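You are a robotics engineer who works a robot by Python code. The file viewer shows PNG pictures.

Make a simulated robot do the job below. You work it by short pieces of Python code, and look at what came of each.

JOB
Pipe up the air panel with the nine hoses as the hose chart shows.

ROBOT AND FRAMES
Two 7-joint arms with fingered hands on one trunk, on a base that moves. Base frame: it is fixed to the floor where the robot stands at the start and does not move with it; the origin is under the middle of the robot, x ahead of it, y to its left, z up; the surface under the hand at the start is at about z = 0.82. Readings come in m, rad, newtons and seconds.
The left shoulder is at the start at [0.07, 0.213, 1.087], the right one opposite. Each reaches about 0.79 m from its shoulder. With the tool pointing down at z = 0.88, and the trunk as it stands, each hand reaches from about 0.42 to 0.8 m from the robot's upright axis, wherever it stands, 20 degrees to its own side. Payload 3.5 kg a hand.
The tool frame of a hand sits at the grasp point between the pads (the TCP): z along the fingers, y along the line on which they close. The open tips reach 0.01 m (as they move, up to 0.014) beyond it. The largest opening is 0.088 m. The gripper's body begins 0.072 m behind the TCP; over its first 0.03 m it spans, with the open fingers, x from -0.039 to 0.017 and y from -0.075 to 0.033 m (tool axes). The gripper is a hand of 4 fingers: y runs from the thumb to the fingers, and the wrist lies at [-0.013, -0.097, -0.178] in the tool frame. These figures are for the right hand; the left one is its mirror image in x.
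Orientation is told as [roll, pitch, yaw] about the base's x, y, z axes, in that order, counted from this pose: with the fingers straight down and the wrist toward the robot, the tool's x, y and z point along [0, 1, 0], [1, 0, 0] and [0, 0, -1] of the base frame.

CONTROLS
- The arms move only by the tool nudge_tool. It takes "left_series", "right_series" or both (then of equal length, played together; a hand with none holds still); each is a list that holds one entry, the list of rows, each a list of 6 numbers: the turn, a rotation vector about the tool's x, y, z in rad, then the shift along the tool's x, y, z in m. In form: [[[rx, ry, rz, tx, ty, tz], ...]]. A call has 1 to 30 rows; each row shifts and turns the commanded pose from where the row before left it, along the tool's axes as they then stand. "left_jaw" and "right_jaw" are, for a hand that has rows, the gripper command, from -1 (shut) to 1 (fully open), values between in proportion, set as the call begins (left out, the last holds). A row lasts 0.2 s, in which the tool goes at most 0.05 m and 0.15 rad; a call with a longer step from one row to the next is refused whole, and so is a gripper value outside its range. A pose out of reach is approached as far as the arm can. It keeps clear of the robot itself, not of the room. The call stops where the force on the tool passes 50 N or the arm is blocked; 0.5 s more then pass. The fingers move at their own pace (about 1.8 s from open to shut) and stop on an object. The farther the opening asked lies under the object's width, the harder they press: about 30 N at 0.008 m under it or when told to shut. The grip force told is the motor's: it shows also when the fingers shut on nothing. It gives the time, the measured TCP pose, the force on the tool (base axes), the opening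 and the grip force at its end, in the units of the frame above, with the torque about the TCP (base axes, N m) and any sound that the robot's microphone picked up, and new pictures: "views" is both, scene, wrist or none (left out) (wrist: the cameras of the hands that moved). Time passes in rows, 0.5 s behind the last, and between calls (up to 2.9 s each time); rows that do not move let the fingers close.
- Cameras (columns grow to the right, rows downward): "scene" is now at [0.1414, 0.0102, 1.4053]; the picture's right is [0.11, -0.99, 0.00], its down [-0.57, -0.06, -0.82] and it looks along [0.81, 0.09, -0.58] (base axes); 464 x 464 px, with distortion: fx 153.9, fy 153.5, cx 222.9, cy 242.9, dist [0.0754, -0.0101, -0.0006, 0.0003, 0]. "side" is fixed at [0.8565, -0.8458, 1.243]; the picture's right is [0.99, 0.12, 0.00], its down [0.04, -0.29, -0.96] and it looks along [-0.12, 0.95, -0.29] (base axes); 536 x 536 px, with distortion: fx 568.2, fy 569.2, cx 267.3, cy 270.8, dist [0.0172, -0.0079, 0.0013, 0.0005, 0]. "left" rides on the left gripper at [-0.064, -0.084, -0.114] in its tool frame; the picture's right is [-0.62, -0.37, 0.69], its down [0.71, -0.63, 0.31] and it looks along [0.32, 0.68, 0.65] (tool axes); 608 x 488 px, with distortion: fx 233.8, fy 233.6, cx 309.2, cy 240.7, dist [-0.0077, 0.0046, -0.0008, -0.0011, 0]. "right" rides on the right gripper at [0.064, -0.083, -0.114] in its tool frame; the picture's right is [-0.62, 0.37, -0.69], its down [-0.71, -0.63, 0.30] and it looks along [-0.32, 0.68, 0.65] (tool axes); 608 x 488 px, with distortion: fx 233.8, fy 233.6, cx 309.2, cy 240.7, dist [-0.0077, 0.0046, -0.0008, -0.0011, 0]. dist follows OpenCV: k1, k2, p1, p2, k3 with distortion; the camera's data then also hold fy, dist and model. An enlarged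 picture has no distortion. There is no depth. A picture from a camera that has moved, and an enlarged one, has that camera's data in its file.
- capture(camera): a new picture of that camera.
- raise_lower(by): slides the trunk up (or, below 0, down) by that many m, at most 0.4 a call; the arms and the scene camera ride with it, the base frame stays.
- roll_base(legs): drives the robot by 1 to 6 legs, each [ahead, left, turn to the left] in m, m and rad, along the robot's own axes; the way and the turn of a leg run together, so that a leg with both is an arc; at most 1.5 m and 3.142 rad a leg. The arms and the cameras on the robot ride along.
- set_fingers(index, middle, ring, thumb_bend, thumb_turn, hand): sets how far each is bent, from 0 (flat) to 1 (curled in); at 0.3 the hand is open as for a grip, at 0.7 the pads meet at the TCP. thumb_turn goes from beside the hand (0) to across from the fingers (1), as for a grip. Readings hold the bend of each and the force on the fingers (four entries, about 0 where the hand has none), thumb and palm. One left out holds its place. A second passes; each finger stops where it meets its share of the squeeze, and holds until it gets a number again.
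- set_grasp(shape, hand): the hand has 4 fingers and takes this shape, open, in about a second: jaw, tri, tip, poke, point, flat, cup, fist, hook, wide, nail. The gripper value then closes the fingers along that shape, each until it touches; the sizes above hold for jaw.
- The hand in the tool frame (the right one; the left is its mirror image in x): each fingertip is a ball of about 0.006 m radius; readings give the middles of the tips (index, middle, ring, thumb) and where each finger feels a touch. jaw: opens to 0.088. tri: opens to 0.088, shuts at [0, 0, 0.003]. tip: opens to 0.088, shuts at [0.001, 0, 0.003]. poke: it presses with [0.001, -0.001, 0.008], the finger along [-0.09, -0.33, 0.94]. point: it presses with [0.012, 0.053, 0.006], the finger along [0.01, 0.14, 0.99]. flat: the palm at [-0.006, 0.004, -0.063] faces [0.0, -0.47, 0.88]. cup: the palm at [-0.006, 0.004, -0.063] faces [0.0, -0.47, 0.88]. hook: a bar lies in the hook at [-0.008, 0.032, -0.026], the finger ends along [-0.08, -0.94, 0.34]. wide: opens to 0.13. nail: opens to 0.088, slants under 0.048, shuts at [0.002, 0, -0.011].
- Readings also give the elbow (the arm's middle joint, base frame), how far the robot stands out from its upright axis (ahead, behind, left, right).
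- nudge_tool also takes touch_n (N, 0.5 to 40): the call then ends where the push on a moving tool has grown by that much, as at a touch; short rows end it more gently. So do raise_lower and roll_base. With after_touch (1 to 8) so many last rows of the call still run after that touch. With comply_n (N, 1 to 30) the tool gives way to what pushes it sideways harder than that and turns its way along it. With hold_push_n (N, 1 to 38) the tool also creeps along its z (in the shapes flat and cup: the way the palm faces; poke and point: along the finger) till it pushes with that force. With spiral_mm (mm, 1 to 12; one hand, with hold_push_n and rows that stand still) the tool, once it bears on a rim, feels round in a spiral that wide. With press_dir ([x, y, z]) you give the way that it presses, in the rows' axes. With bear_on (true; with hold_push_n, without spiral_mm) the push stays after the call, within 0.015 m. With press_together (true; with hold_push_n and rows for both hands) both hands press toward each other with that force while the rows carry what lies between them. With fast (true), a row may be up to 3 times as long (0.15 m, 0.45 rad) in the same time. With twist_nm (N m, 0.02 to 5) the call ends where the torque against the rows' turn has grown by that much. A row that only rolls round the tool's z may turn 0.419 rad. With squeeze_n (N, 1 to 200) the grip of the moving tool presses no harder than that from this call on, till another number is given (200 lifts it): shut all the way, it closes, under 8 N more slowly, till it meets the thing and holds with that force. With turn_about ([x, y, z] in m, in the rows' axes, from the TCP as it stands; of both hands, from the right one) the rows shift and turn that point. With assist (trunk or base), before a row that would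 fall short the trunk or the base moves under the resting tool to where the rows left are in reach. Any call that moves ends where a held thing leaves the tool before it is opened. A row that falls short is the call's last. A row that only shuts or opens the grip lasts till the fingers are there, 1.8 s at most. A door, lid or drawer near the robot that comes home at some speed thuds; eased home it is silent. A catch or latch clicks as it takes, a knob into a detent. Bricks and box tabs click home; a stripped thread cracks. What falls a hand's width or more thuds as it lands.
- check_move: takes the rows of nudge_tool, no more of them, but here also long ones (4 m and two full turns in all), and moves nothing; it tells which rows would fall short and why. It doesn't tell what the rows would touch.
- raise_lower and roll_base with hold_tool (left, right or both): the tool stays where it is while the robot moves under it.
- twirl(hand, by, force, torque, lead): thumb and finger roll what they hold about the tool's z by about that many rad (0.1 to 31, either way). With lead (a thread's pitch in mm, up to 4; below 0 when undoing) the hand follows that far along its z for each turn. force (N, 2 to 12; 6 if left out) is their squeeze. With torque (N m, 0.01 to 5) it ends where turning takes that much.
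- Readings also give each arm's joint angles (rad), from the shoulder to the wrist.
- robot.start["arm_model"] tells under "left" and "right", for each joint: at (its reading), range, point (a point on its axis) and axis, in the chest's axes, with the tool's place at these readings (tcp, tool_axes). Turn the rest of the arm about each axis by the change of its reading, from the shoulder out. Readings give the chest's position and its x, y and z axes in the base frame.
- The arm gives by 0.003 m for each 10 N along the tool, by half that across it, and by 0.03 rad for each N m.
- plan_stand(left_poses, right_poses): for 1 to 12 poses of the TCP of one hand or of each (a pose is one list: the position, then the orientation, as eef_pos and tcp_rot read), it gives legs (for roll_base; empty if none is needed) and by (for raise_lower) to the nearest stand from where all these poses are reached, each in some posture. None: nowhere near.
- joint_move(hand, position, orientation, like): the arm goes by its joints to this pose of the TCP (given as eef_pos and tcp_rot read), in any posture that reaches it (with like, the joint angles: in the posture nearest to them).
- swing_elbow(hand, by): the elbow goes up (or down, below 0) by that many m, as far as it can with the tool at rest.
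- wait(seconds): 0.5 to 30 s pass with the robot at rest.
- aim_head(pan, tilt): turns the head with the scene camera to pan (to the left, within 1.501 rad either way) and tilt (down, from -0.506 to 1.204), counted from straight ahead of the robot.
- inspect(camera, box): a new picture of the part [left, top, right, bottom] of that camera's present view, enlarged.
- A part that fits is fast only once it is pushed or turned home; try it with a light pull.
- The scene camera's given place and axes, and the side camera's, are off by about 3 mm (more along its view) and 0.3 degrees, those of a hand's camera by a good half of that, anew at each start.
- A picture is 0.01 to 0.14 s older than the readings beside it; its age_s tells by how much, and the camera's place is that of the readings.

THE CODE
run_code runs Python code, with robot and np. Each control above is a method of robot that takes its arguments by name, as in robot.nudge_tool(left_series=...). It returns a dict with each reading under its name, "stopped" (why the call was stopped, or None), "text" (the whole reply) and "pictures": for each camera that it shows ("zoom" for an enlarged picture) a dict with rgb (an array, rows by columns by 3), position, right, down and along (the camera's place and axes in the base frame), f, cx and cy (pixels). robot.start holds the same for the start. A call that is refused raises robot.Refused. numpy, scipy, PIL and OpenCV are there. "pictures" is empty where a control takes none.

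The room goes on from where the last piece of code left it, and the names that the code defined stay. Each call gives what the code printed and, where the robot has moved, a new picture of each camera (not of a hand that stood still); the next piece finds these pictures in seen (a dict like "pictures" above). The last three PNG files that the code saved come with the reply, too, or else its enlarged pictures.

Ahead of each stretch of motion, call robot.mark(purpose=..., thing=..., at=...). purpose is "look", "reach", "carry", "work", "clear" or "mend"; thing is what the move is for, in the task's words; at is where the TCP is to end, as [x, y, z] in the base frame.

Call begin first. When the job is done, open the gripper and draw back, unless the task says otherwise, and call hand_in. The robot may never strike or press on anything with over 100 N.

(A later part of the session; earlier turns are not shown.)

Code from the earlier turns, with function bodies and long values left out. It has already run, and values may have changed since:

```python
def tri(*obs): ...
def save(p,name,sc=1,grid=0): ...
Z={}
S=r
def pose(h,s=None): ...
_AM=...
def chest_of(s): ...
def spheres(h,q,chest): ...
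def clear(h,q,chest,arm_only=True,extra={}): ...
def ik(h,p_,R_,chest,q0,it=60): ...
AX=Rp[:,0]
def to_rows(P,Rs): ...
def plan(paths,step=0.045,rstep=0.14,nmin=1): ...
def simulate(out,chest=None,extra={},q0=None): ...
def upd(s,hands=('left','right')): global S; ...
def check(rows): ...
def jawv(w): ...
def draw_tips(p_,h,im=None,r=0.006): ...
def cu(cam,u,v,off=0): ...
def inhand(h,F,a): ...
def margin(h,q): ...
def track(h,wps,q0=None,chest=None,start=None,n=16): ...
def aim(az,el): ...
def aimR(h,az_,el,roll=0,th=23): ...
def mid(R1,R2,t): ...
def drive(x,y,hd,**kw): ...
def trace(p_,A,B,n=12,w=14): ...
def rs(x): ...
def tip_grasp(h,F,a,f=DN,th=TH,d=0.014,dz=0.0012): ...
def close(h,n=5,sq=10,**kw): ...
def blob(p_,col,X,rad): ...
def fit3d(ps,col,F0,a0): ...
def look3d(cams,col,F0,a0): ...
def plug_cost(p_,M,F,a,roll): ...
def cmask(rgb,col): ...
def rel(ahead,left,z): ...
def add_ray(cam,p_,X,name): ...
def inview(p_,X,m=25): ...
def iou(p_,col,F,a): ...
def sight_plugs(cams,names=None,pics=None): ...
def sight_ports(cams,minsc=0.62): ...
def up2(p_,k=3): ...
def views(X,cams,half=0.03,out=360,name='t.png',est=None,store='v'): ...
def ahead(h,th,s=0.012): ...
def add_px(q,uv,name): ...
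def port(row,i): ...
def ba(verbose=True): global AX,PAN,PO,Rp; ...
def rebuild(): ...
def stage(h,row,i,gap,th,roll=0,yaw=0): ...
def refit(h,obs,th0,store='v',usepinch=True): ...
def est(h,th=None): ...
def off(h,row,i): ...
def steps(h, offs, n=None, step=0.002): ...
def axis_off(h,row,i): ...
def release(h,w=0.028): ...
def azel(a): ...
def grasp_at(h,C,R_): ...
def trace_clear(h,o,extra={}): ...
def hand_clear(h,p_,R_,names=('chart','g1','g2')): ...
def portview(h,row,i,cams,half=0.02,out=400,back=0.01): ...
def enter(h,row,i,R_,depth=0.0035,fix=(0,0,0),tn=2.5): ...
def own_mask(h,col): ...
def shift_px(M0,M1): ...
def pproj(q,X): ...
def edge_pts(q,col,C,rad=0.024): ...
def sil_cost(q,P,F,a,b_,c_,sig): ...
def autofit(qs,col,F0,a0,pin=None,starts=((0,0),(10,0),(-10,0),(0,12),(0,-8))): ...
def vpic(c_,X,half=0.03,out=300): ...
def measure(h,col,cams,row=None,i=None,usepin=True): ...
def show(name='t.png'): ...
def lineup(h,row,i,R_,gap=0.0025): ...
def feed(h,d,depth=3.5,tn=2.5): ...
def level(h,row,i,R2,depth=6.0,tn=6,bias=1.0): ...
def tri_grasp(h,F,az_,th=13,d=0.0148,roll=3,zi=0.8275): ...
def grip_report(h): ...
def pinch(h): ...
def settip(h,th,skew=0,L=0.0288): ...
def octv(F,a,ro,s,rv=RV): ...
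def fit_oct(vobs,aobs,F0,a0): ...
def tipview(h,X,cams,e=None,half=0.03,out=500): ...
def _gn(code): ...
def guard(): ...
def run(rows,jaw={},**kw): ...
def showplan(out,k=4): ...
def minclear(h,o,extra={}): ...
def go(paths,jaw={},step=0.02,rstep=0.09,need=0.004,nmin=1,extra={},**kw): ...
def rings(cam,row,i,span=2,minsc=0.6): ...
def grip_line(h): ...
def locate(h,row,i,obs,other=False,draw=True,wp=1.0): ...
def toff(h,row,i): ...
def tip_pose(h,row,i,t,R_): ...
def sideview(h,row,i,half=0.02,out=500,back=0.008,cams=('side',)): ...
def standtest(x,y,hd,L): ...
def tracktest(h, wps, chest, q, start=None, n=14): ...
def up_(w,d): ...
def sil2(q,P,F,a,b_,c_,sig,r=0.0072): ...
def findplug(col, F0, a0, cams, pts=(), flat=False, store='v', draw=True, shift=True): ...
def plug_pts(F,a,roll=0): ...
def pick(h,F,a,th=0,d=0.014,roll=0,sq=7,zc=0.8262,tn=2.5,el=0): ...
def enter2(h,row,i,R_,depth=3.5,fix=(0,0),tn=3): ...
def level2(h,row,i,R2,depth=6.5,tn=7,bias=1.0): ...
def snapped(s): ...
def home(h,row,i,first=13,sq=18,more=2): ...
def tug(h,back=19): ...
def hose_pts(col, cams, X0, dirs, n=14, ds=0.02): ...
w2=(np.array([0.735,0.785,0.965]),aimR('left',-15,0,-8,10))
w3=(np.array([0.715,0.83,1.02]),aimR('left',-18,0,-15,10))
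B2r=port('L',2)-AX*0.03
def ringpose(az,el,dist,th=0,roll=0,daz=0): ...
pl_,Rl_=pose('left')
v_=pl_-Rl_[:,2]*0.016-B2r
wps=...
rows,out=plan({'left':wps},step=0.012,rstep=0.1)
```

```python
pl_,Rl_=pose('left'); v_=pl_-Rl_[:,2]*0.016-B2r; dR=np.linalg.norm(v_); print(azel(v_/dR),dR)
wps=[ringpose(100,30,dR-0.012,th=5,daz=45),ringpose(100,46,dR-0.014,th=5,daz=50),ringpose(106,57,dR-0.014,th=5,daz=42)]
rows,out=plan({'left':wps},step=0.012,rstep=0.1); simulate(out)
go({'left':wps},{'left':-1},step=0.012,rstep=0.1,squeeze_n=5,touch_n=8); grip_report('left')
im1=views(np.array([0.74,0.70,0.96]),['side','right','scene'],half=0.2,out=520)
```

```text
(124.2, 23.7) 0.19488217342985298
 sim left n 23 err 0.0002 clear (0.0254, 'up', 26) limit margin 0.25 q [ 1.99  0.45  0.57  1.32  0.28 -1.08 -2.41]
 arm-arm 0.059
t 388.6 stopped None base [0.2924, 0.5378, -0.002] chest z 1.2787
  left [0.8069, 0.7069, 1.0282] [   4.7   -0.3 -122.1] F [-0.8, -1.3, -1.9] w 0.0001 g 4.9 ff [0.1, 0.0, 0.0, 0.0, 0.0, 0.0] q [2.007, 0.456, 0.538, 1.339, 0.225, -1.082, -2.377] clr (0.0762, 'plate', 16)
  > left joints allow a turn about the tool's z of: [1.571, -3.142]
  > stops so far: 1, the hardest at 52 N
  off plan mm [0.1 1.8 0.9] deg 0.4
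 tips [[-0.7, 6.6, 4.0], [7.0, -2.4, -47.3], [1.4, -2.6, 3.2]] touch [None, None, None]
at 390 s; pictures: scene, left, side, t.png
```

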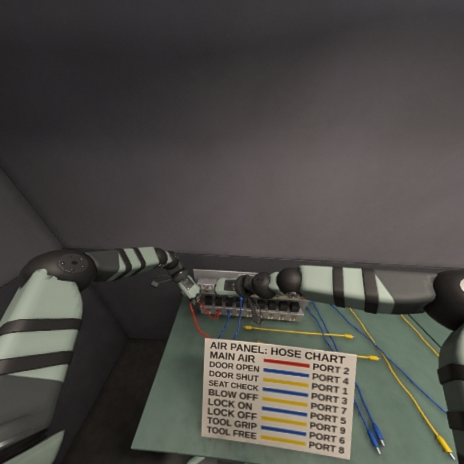

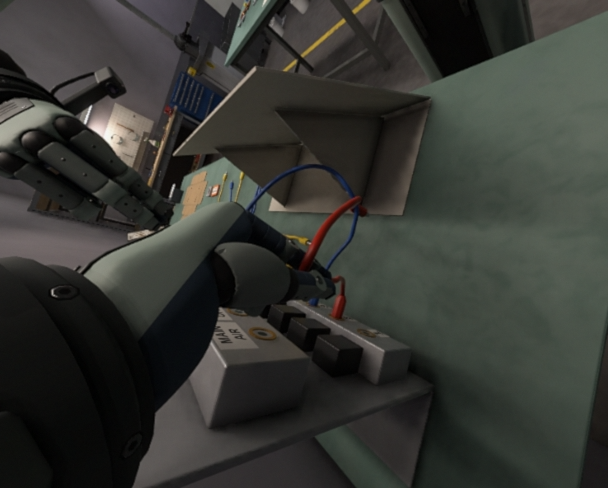

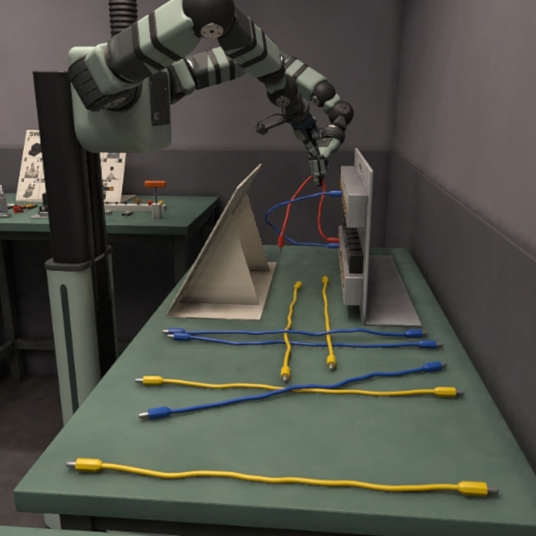

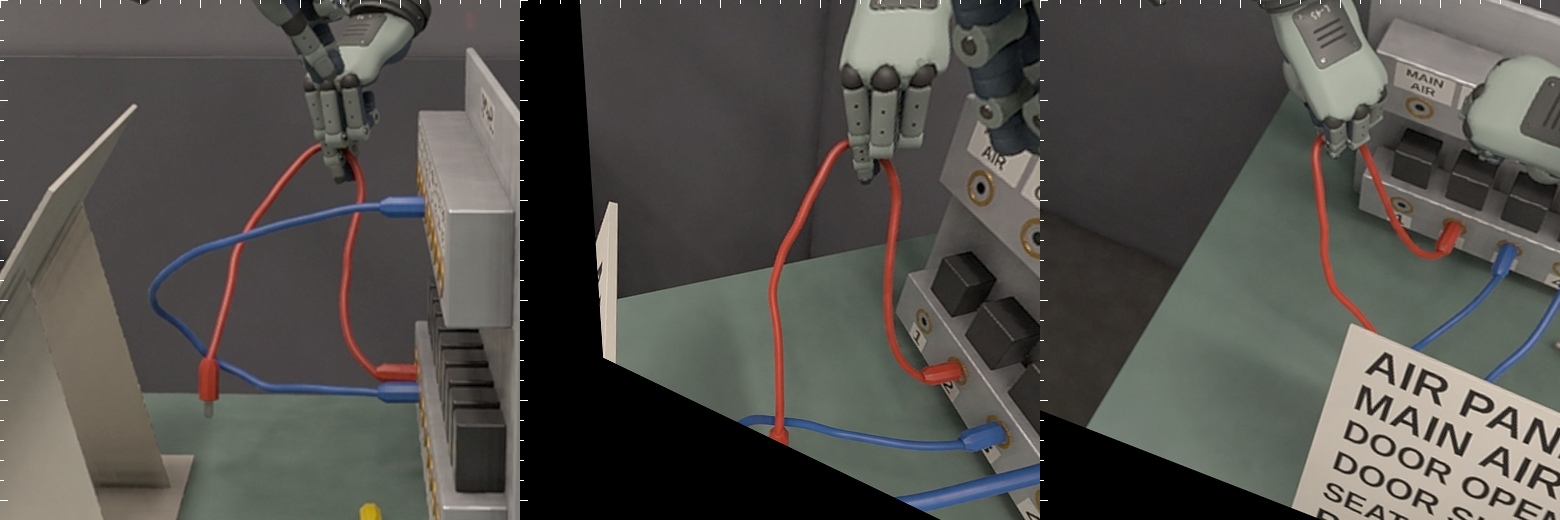

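```python
wps=[ringpose(96,40,0.188,th=5,daz=62),ringpose(81,25,0.190,th=5,daz=84)]
rows,out=plan({'left':wps},step=0.012,rstep=0.1); simulate(out)
go({'left':wps},step=0.012,rstep=0.1,touch_n=8); grip_report('left')
im1=views(np.array([0.76,0.70,0.92]),['side','right','scene'],half=0.2,out=520)
```

```text
sim left n 14 err 0.0002 clear (0.0191, 'plate', 23) limit margin 0.62 q [ 1.69  0.5   0.59  0.9   0.16 -1.13 -2.3 ]
 arm-arm 0.059
t 397.5 stopped None base [0.2924, 0.5377, -0.002] chest z 1.2787
  left [0.8588, 0.7817, 0.9544] [   5.2   -0.3 -105.1] F [-0.1, -3.2, -1.8] w 0.0001 g 4.9 ff [0.0, 0.1, 0.0, 0.1, 0.0, 0.0] q [1.71, 0.511, 0.574, 0.944, 0.131, -1.105, -2.286] clr (0.1136, 'plate', 16)
  > left joints allow a turn about the tool's z of: [0.698, -3.665]
  > stops so far: 1, the hardest at 52 N
  off plan mm [-2.3  0.9 -1.5] deg 0.4
 tips [[-0.7, 6.6, 4.0], [7.0, -2.4, -47.3], [1.5, -1.0, 2.7]] touch [None, None, None]
at 399 s; pictures: scene, left, side, t.png
```

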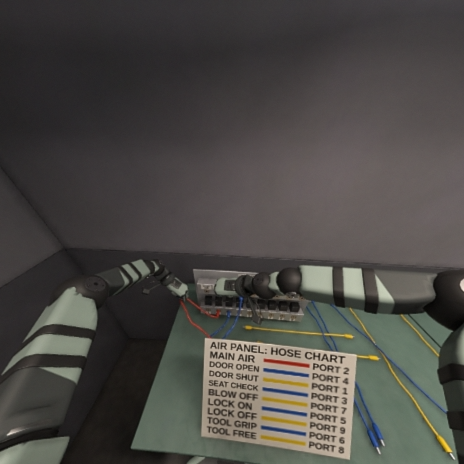

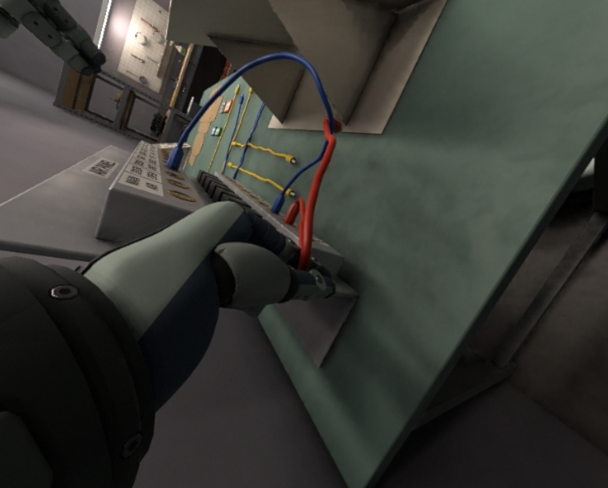

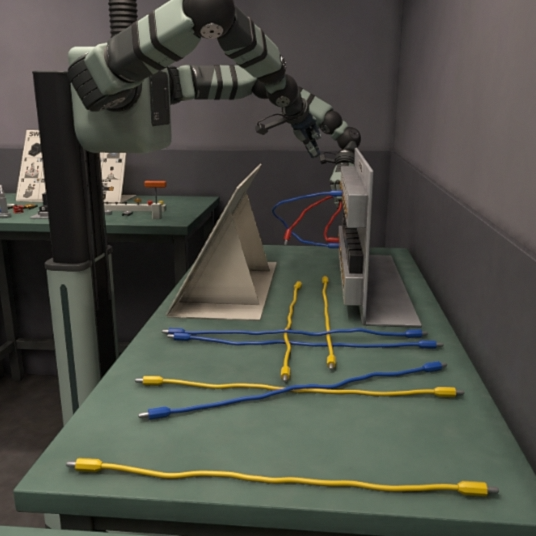

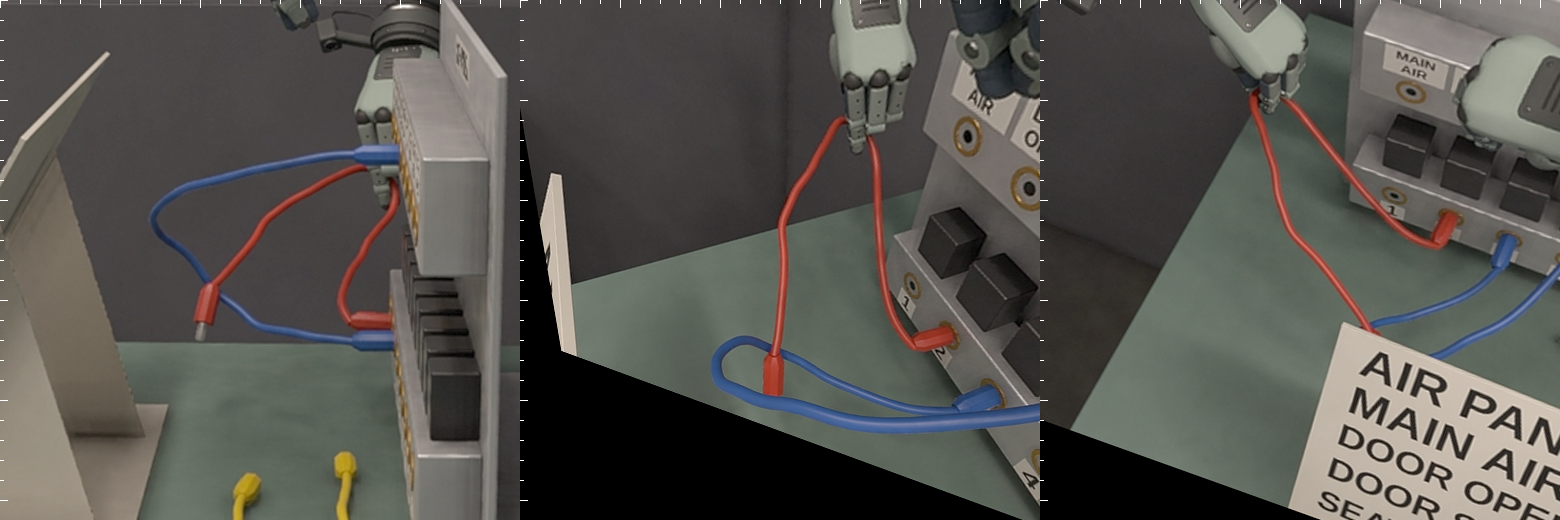

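```python
Qs,Qr,Qc=Z['v_side'],Z['v_right'],Z['v_scene']
Xrear=tri((Qs,(213,286)),(Qr,(254,354))); print('rear',Xrear)
Xrear=np.array(Xrear[0] if isinstance(Xrear,tuple) else Xrear)
print('tail'); HT=hose_pts('r',['left','right','side','scene'],Xrear,[0.45,0.8,0.35],n=9)
print('\nblue'); HB1=hose_pts('b',['left','right','side'],port('U',4)-AX*0.03,[-1,0.2,-0.1],n=21)
```

```text
rear (array([0.7306, 0.627 , 0.9148]), [0.0002, 0.0002])
tail
1 [0.74  0.643 0.921] 3 | 2 [0.748 0.66  0.929] 3 | 3 [0.755 0.678 0.936] 4 | 4 [0.76  0.695 0.945] 4 | 5 [0.767 0.712 0.951] 4 | 6 [0.778 0.727 0.959] 4 | 7 [0.794 0.737 0.965] 4 | 8 [0.808 0.75  0.971] 4 | 9 [0.823 0.762 0.979] 4 | 
blue
1 [0.816 0.514 1.029] 3 | 2 [0.797 0.517 1.024] 2 | 3 [0.778 0.522 1.02 ] 2 | 4 [0.76  0.53  1.018] 1 | 5 [0.744 0.536 1.008] 2 | 6 [0.728 0.547 1.003] 3 | 7 [0.714 0.56  0.996] 3 | 8 [0.702 0.572 0.986] 3 | 9 [0.693 0.587 0.975] 2 | 10 [0.691 0.601 0.961] 2 | 11 [0.697 0.618 0.955] 2 | 12 [0.707 0.629 0.941] 2 | 13 [0.719 0.634 0.926] 2 | 14 [0.728 0.638 0.908] 2 | 15 [0.742 0.634 0.895] 2 | 16 [0.757 0.621 0.891] 2 | 17 [0.77  0.606 0.888] 3 | 18 [0.784 0.591 0.89 ] 3 | 19 [0.786 0.573 0.881] 3 | 20 [0.802 0.562 0.883] 3 | 21 [0.821 0.564 0.89 ] 2 |
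at 401 s; pictures: none, as the robot has not moved
```

```python
def posescore(h,p_,R_,q0,chest=None,hoses=None):
    chest=chest or chest_of(S); o='left' if h=='right' else 'right'
    q,e=ik(h,p_,R_,chest,q0); sp=spheres(h,q,chest); c=clear(h,q,chest,False); so=spheres(o,S[o+'_joint angles'],chest)
    aa=(np.linalg.norm(sp[:,None,:3]-so[None,:,:3],axis=2)-sp[:,None,3]-so[None,:,3]).min(); rng=_AM[h]['rng']
    hb=(np.linalg.norm(sp[:,None,:3]-hoses[None],axis=2)-sp[:,None,3]-0.003).min() if hoses is not None else 9
    return e,c,round(float(aa),3),round(float(hb),3),round(float(np.minimum(q-rng[:,0],rng[:,1]-q).min()),2),q
L_=[]
for k_ in (3,4):
  for az_ in (-110,-95,-80,-65):
    for roll_ in (-30,-20,-10,0):
      for th_ in (-20,-5,10):
        R_=aimR('right',az_,0,roll_,th_); p_=HT[k_]+R_[:,2]*0.012
        e,c,aa,hb,mm,q=posescore('right',p_,R_,np.array(S['right_joint angles']),hoses=HB1)
        if e<0.001: L_.append((min(c[0],aa,hb+0.01),k_,az_,roll_,th_,c,aa,hb,mm))
for l in sorted(L_,key=lambda t:-t[0]+abs(t[2]+110)*0.0002)[:14]: print(l)
```

```text
(0.0478, 3, -95, -30, -20, (0.0478, 'chart', 16), 0.07, 0.04, 0.25)
(0.0454, 4, -95, -30, -20, (0.0454, 'up', 24), 0.051, 0.055, 0.18)
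(0.0416, 4, -110, -30, -20, (0.0416, 'chart', 16), 0.066, 0.049, 0.18)
(0.0475, 3, -80, -30, -20, (0.0475, 'sol', 23), 0.056, 0.047, 0.22)
(0.046, 3, -65, -20, -20, (0.046, 'sol', 23), 0.048, 0.052, 0.29)
(0.041, 4, -80, -20, -20, (0.0431, 'chart', 16), 0.041, 0.059, 0.24)
(0.0325, 3, -110, -30, -20, (0.0325, 'chart', 16), 0.082, 0.034, 0.25)
(0.0385, 3, -80, -20, -5, (0.0385, 'chart', 16), 0.046, 0.052, 0.09)
(0.0341, 3, -95, -20, -5, (0.0341, 'chart', 16), 0.056, 0.047, 0.04)
(0.04, 3, -65, -20, -5, (0.0462, 'chart', 16), 0.04, 0.056, 0.11)
(0.037, 4, -80, -30, -20, (0.043, 'up', 24), 0.037, 0.062, 0.15)
(0.0396, 3, -65, -30, -20, (0.0396, 'sol', 23), 0.043, 0.054, 0.16)
(0.0344, 3, -80, -20, -20, (0.0344, 'chart', 16), 0.059, 0.045, 0.3)
(0.0275, 4, -95, -20, -20, (0.0275, 'chart', 16), 0.053, 0.053, 0.22)
at 401 s; pictures: none, as the robot has not moved
```

```python
Rt=aimR('right',-100,0,-24,-20); pt=HT[3]+Rt[:,2]*0.011
paths={'right':[(np.array([0.785,0.635,1.06]),mid(pose('right')[1],Rt,0.7)),(pt-Rt[:,2]*0.045,Rt),(pt,Rt)]}
rows,out=plan(paths,step=0.025,rstep=0.12); simulate(out); trace_clear('right',out['right'])
q_=np.array(S['right_joint angles']); L_=[]
for p_,R_ in zip(*out['right']):
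    e,c,aa,hb,mm,q_=posescore('right',p_,R_,q_,hoses=HB1); L_.append((aa,hb))
print(np.array(L_).min(0))
if np.array(L_).min()>0.01:
    robot.mark(purpose='mend',thing='red hose: lift its tail off the blue hose',at=pt.tolist())
    go(paths,{'right':jawv(0.028)},step=0.025,rstep=0.12)
    tipview('right',HT[3],['side','right','left'],half=0.05,out=450)
```

```text
sim right n 23 err 0.0001 clear (0.0247, 'up', 29) limit margin 0.24 q [ 1.55 -0.16  1.19  1.27  0.94  0.18  0.22]
 arm-arm 0.075
right 73ch19 74ch19 76ch19 80ch19 83ch19 83pl25 80up29 74up29 68up29 61up29 54up29 47up29 40up29 33up29 28up29 25up29 25up29 26up23 26up24 27up24 30up24 35up24 35ch16 26ch16
[0.075 0.038]
t 407.3 stopped None base [0.2924, 0.5377, -0.002] chest z 1.2783
  right [0.7525, 0.6808, 0.9266] [ 19.8  23.8 -10. ] F [0.2, 0.7, 0.2] w 0.0273 g 0.0 ff [0.0, 0.1, 0.0, 0.1, 0.0, 0.0] q [1.566, -0.157, 1.171, 1.299, 0.925, 0.176, 0.248] clr (0.024, 'chart', 16)
  > right joints allow a turn about the tool's z of: [0.349, -2.094]
  > stops so far: 1, the hardest at 52 N
  off plan mm [ 1.2 -1.1 -0.1] deg 0.2
at 407 s; pictures: scene, right, side, t.png
```

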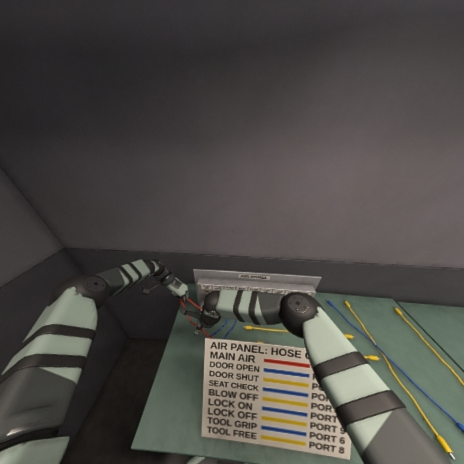

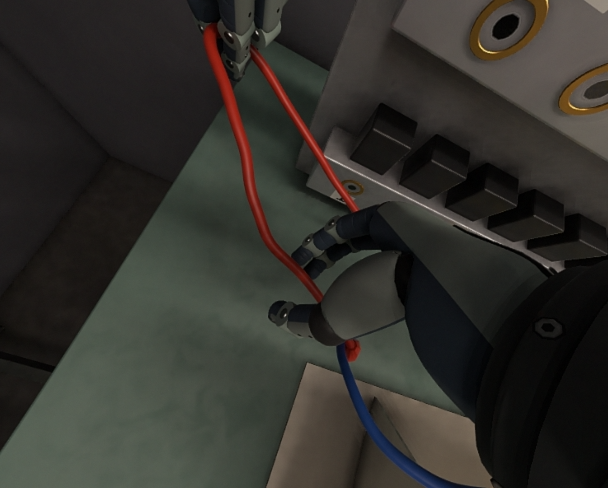

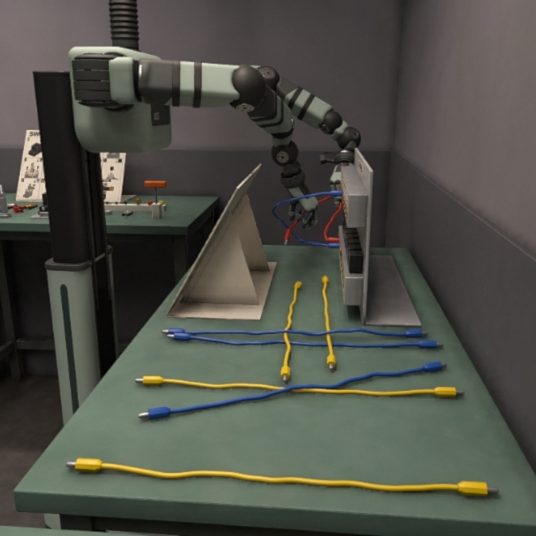

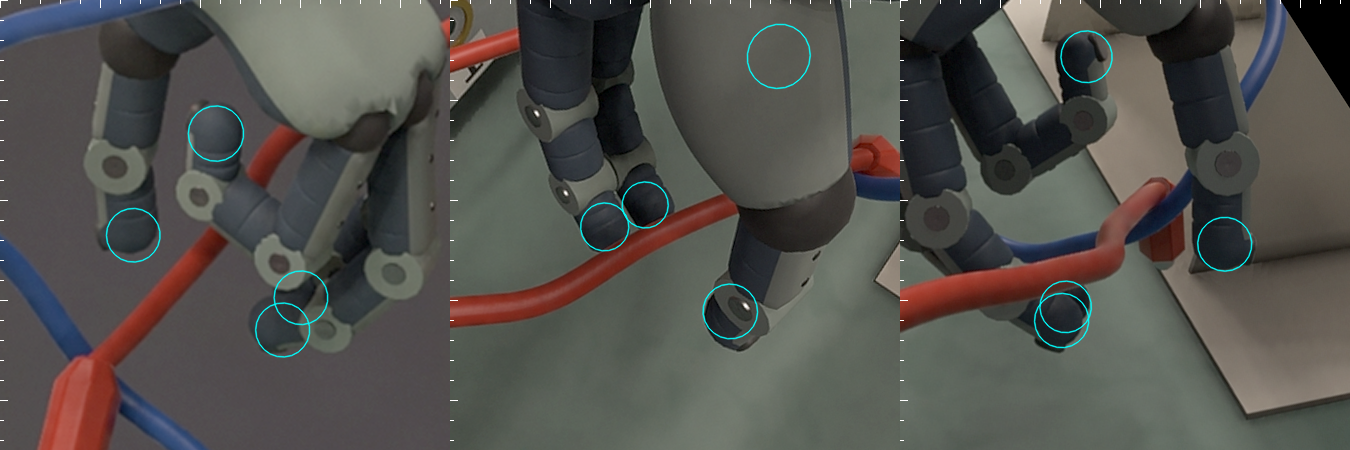

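```python
pr_,Rr_=pose('right')
run({'right':to_rows(np.array([pr_,pr_+Rr_[:,2]*0.002]),[Rr_]*2)+[[0.0]*6]*6},{'right':-1},squeeze_n=4); grip_report('right')
tipview('right',HT[3],['side','right','left'],half=0.05,out=450)
```

```text
t 409.2 stopped None base [0.2924, 0.5377, -0.002] chest z 1.2783
  right [0.7513, 0.6825, 0.9249] [ 19.8  23.8 -10. ] F [0.2, 0.4, 0.9] w 0.0 g 4.1 ff [0.0, 0.0, 0.1, 0.0, 0.0, 0.0] q [1.562, -0.162, 1.168, 1.293, 0.923, 0.176, 0.246] clr (0.0227, 'chart', 16)
  > left_mean force: [-0.97, -3.33, -1.59]
  > right_mean force: [-0.16, -0.11, 0.19]
  > right joints allow a turn about the tool's z of: [0.349, -2.094]
  > stops so far: 1, the hardest at 52 N
 tips [[7.7, 1.8, 4.8], [-7.9, -0.4, 5.0], [0.1, -4.6, 3.5]] touch [None, None, None]
at 409 s; pictures: scene, right, side, t.png
```

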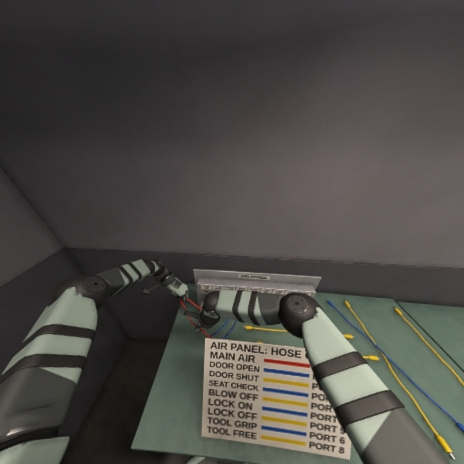

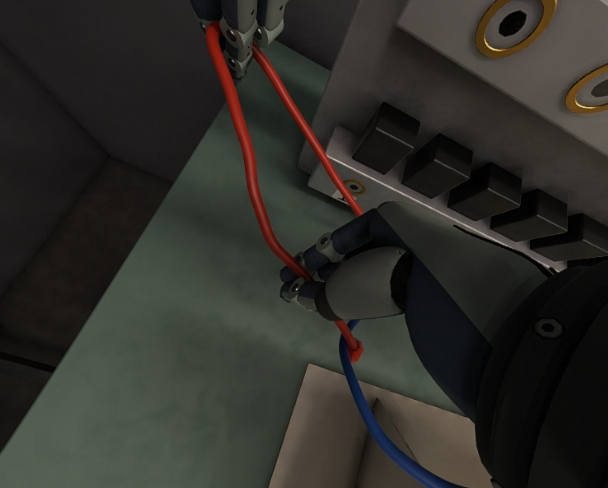

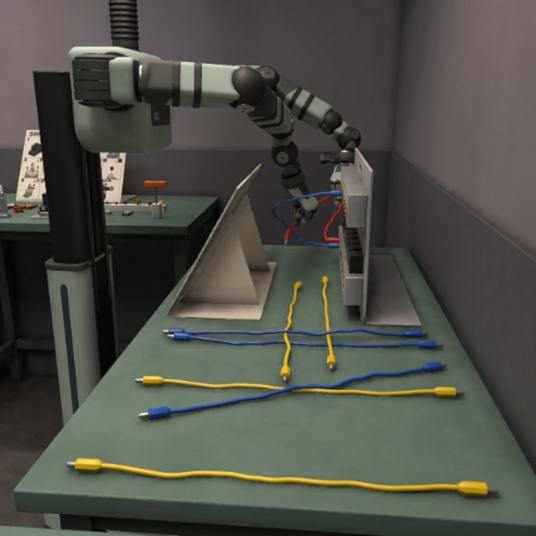

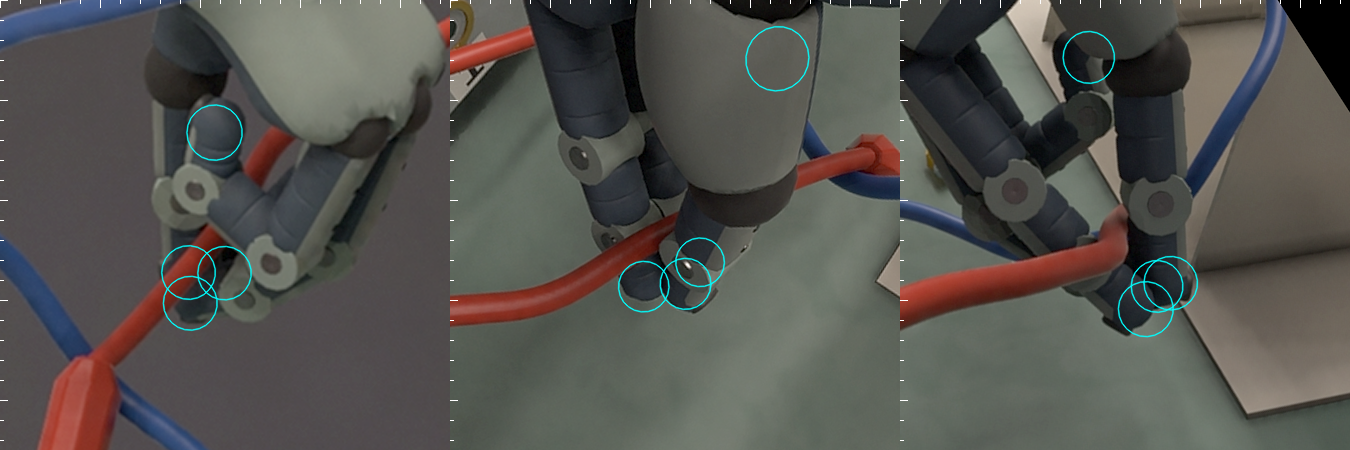

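```python
pl_,Rl_=pose('left')
wL=(np.array([0.815,0.80,1.16]),aimR('left',0,0,8,18))
go({'left':[(pl_+[-0.008,-0.012,0.0],Rl_)]},{'left':jawv(0.04)},step=0.004,nmin=3)
go({'left':[(pl_+[-0.012,-0.012,0.05],Rl_),(np.array([0.83,0.80,1.10]),mid(Rl_,wL[1],0.6)),wL]},step=0.025,rstep=0.1)
pr_,Rr_=pose('right'); Rp_=aimR('right',0,0,5,42); wP=(np.array([0.745,0.685,1.10]),Rp_)
paths={'right':[(np.array([0.765,0.70,0.99]),aimR('right',-90,0,-20,0)),(np.array([0.77,0.70,1.07]),aimR('right',-50,0,-5,22)),wP]}
rows,out=plan(paths,step=0.02,rstep=0.1); simulate(out); trace_clear('right',out['right'])
```

```text
t 411.5 stopped None base [0.2924, 0.5377, -0.002] chest z 1.279
  left [0.8515, 0.7684, 0.9524] [   5.4   -0.3 -105. ] F [0.2, 0.1, -0.1] w 0.0393 g 0.1 ff [0.0, 0.1, 0.0, 0.0, 0.1, 0.1] q [1.738, 0.52, 0.576, 1.033, 0.134, -1.04, -2.276] clr (0.1033, 'plate', 16)
  > left joints allow a turn about the tool's z of: [2.269, -2.094]
  > stops so far: 1, the hardest at 52 N
  off plan mm [ 0.2 -1.7 -2. ] deg 0.3
t 414.2 stopped None base [0.2924, 0.5377, -0.002] chest z 1.2792
  left [0.8154, 0.7999, 1.1609] [ 17.8  -7.8 -89.8] F [0.3, 0.2, 0.3] w 0.0393 g 0.1 ff [0.1, 0.1, 0.1, 0.1, 0.0, 0.0] q [2.461, 0.958, 0.52, 1.639, 0.33, -0.833, -2.129] clr (0.2657, 'plate', 16)
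  > left joints allow a turn about the tool's z of: [2.094, -5.76]
  > stops so far: 1, the hardest at 52 N
  off plan mm [ 0.4 -0.1  0.9] deg 0.3
 sim right n 25 err 0.0196 clear (0.0242, 'chart', 16) limit margin 0.03 q [ 1.7   0.16  1.45  1.94  0.7   0.66 -1.82]
 arm-arm 0.035
right 24ch16 30ch16 41ch16 37up24 34up24 36up24 37up23 36up23 36up23 39up23 42up29 43up29 46up29 51up29 58up29 65up29 72up29 80up29 73ch19 66ch19 59ch19 55ch19 52ch19 48ch19 45ch19 43ch19
at 414 s; pictures: scene, left, side
```

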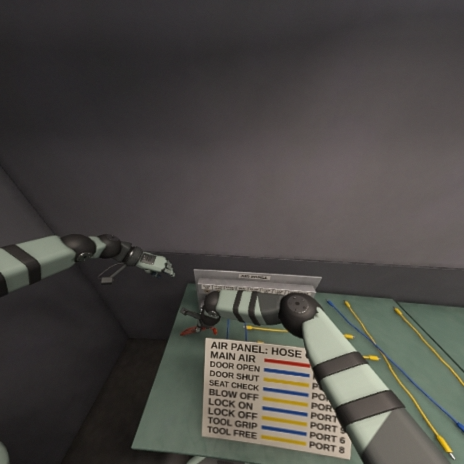

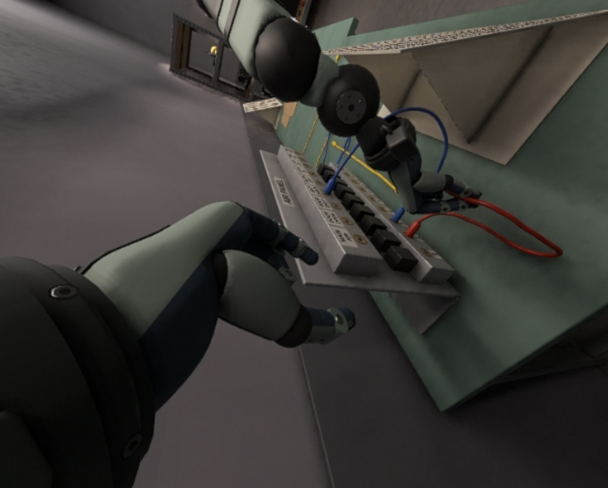

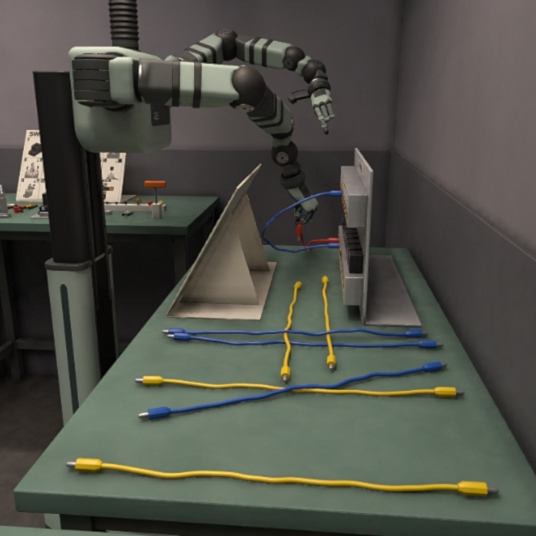

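```python
paths={'right':[(np.array([0.76,0.695,0.99]),aimR('right',-70,0,-15,-12)),(np.array([0.765,0.69,1.06]),aimR('right',-25,0,0,12)),wP]}
rows,out=plan(paths,step=0.02,rstep=0.1); simulate(out); trace_clear('right',out['right']); check(rows)
im=views(np.array([0.76,0.66,0.92]),['side','right','left'],half=0.08,out=400)
```

```text
sim right n 25 err 0.0002 clear (0.0242, 'chart', 16) limit margin 0.19 q [ 2.2  -0.07  0.93  1.96  0.25  0.54 -1.44]
 arm-arm 0.052
right 24ch16 27ch16 33ch16 43ch16 41up24 39up23 36up23 33up23 33up23 34up23 35up23 38up23 42up23 49up23 56up23 61up25 60ch19 58ch19 55ch19 52ch19 50ch19 48ch19 47ch19 45ch19 44ch19 43ch19
 check: every row is in reach
right fingertips at the last pose, as now bent (base frame): [[0.743, 0.688, 1.092], [0.755, 0.685, 1.102], [0.727, 0.675, 1.152], [0.748, 0.68, 1.097]]
at 418 s; pictures: scene, side, t.png
```

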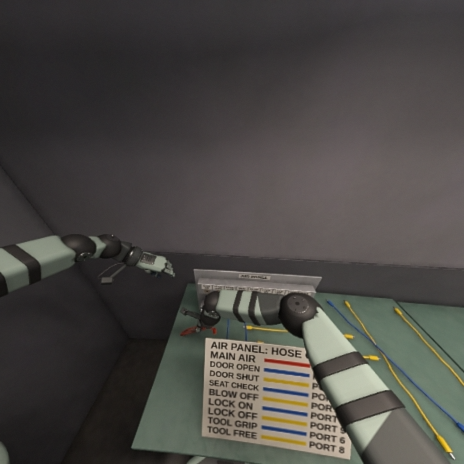

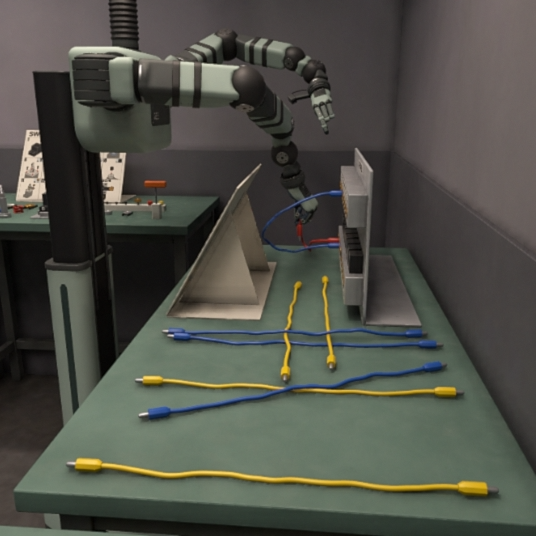

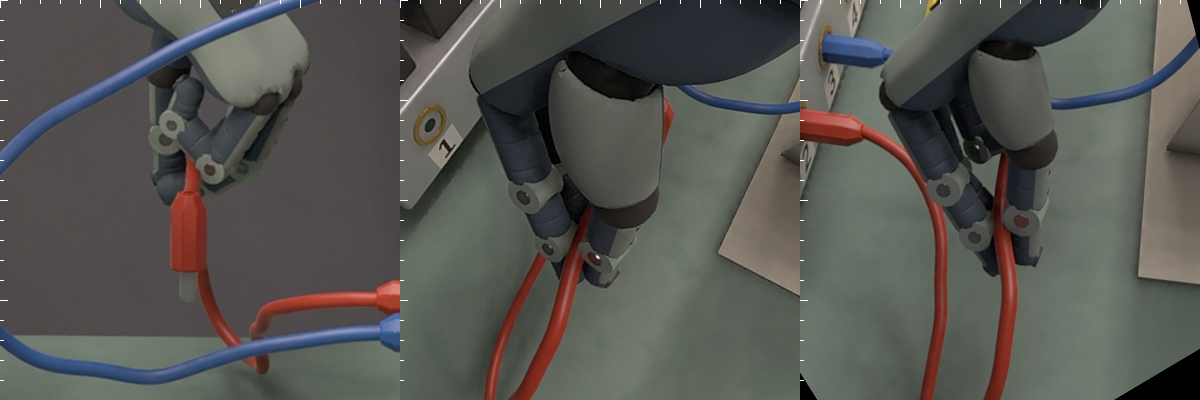

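```python
go(paths,step=0.02,rstep=0.1)
robot.wait(seconds=2.0)
im=views(np.array([0.80,0.685,1.09]),['side','left','scene'],half=0.07,out=500)
```

```text
t 424.9 stopped None base [0.2924, 0.5378, -0.002] chest z 1.2792
  right [0.7465, 0.6863, 1.0999] [-41.8  -5.2  90. ] F [-0.2, 0.5, 0.1] w 0.0 g 4.2 ff [0.0, 0.0, 0.1, 0.1, 0.1, 0.0] q [2.199, -0.068, 0.944, 1.967, 0.271, 0.548, -1.436] clr (0.1094, 'chart', 16)
  > right joints allow a turn about the tool's z of: [0.698, -1.047]
  > stops so far: 1, the hardest at 52 N
  off plan mm [ 1.5  1.3 -0.1] deg 0.3
at 427 s; pictures: scene, right, side, t.png
```

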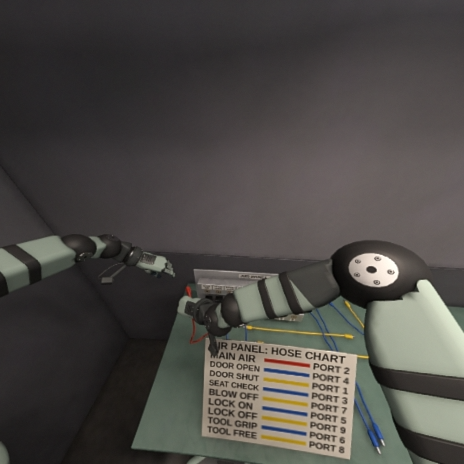

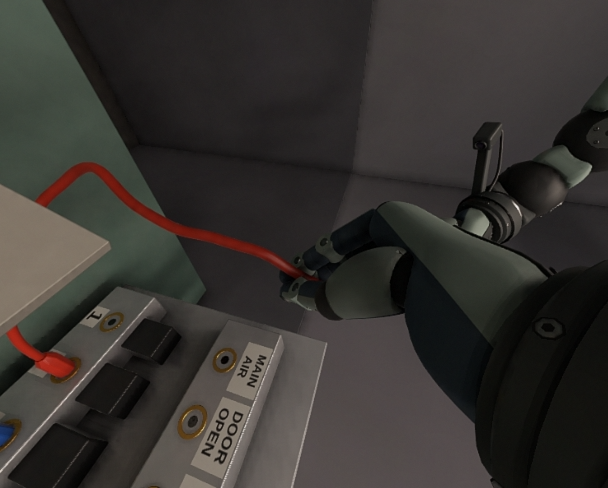

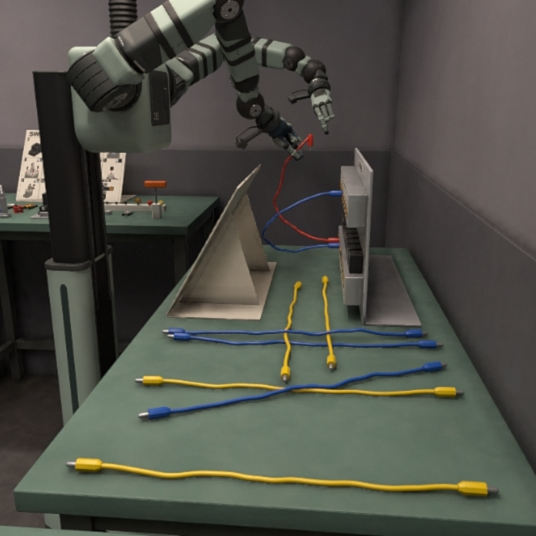

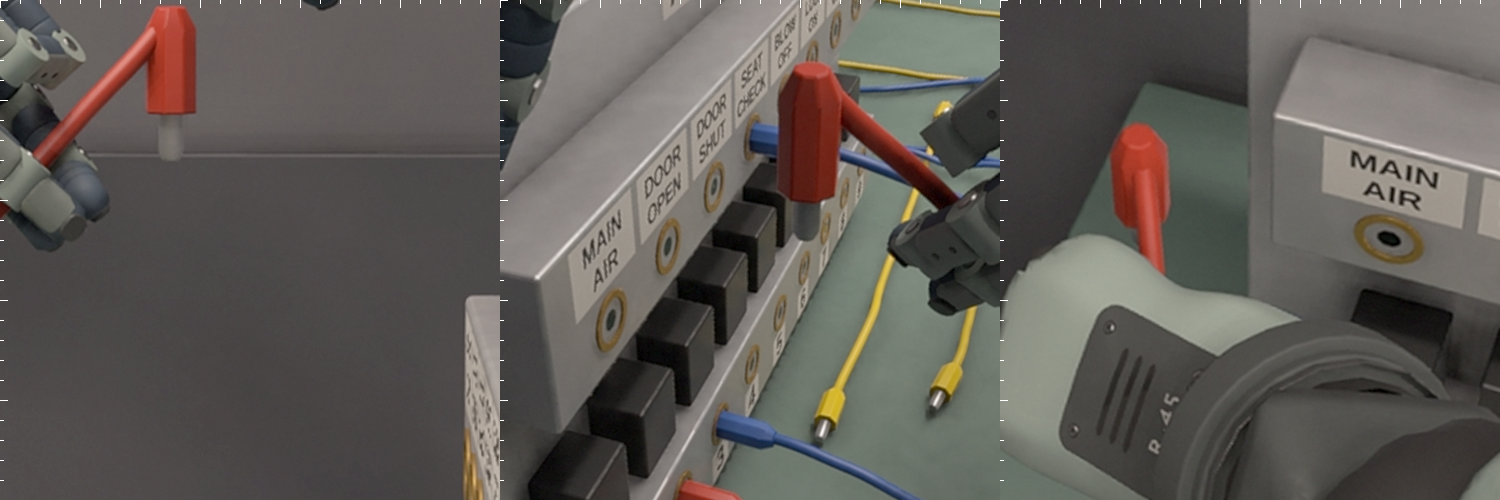

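```python
S=upd(robot.nudge_tool(left_series=[[[0]*6]],left_jaw=jawv(0.028)),('left',)) if False else S
views(np.array([0.779,0.69,1.135]),['side','left','scene'],half=0.035,out=450,name=None)
Fh,ah=findplug('r',np.array([0.779,0.69,1.128]),np.array([0,0,-1.0]),['left','side','scene'])
print(ah)
```

```text
plug F [0.7769 0.7071 1.1266] az,el (-13.9, -89.6) cam shifts [-0.2 -0.3  0.4  0.3] cost 207
[ 0.0071 -0.0018 -1.    ]
at 427 s; pictures: t.png
```

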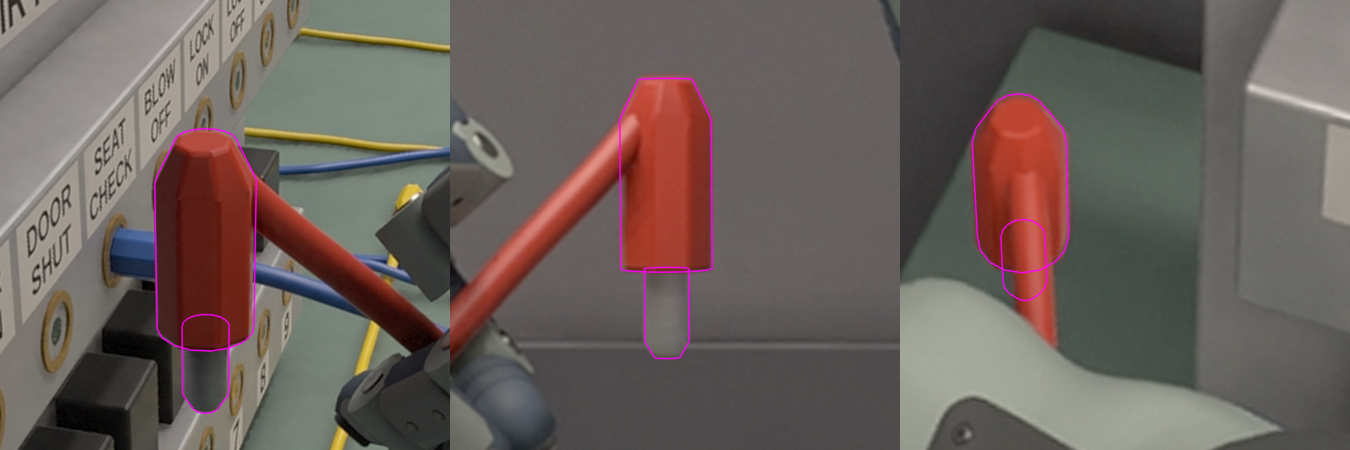

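```python
S=upd(robot.wait(seconds=0.5),()) if False else S
Gp=Fh-ah*0.0165; RG_=aimR('left',4,0,3,4); pG=grasp_at('left',Gp,RG_)
paths={'left':[(pG[0]+[0.012,0.035,0.034],mid(pose('left')[1],RG_,0.7)),(pG[0]+[0.002,0,0.024],RG_),pG]}
rows,out=plan(paths,step=0.015,rstep=0.1); simulate(out)
q_=np.array(S['left_joint angles']); print([posescore('left',p_,R_,q_)[2] for p_,R_ in zip(*out['left'])])
```

```text
sim left n 13 err 0.0001 clear (0.1048, 'plate', 25) limit margin 0.49 q [ 2.38  0.78  0.66  1.78  0.39 -0.73 -1.79]
 arm-arm 0.034
[0.082, 0.08, 0.075, 0.069, 0.063, 0.059, 0.056, 0.054, 0.054, 0.05, 0.048, 0.044, 0.037, 0.034]
at 427 s; pictures: none, as the robot has not moved
```

```python
robot.mark(purpose='reach',thing='red hose, hanging plug',at=pG[0].tolist())
go(paths,{'left':jawv(0.028)},step=0.015,rstep=0.1)
def tipview(h,X,cams,e=None,half=0.03,out=500):
    im=views(X,cams,half=half,out=out,est=e,name=None)
    for k,c_ in enumerate(cams): im[:,k*out:(k+1)*out]=draw_tips(Z['v_'+c_],h,im=im[:,k*out:(k+1)*out].copy())
    save(im,'t.png')
tipview('left',Gp,['side','left','scene'],e=(Fh,ah),half=0.03,out=450); print((pinch('left')-Gp)*1000)
```

```text
t 430.0 stopped None base [0.2924, 0.5378, -0.002] chest z 1.2791
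  left [0.7769, 0.7077, 1.1447] [  4.2  -3.  -86.2] F [0.4, -0.1, -0.2] w 0.0292 g 0.0 ff [0.0, 0.0, 0.0, 0.1, 0.0, 0.1] q [2.388, 0.799, 0.67, 1.794, 0.405, -0.716, -1.799] clr (0.2134, 'plate', 16)
  > left joints allow a turn about the tool's z of: [2.094, -3.84]
  > stops so far: 1, the hardest at 52 N
  off plan mm [ 0.3  0.4 -1.4] deg 0.2
[ 0.0685  0.6921 -1.2378]
at 430 s; pictures: scene, left, side, t.png
```

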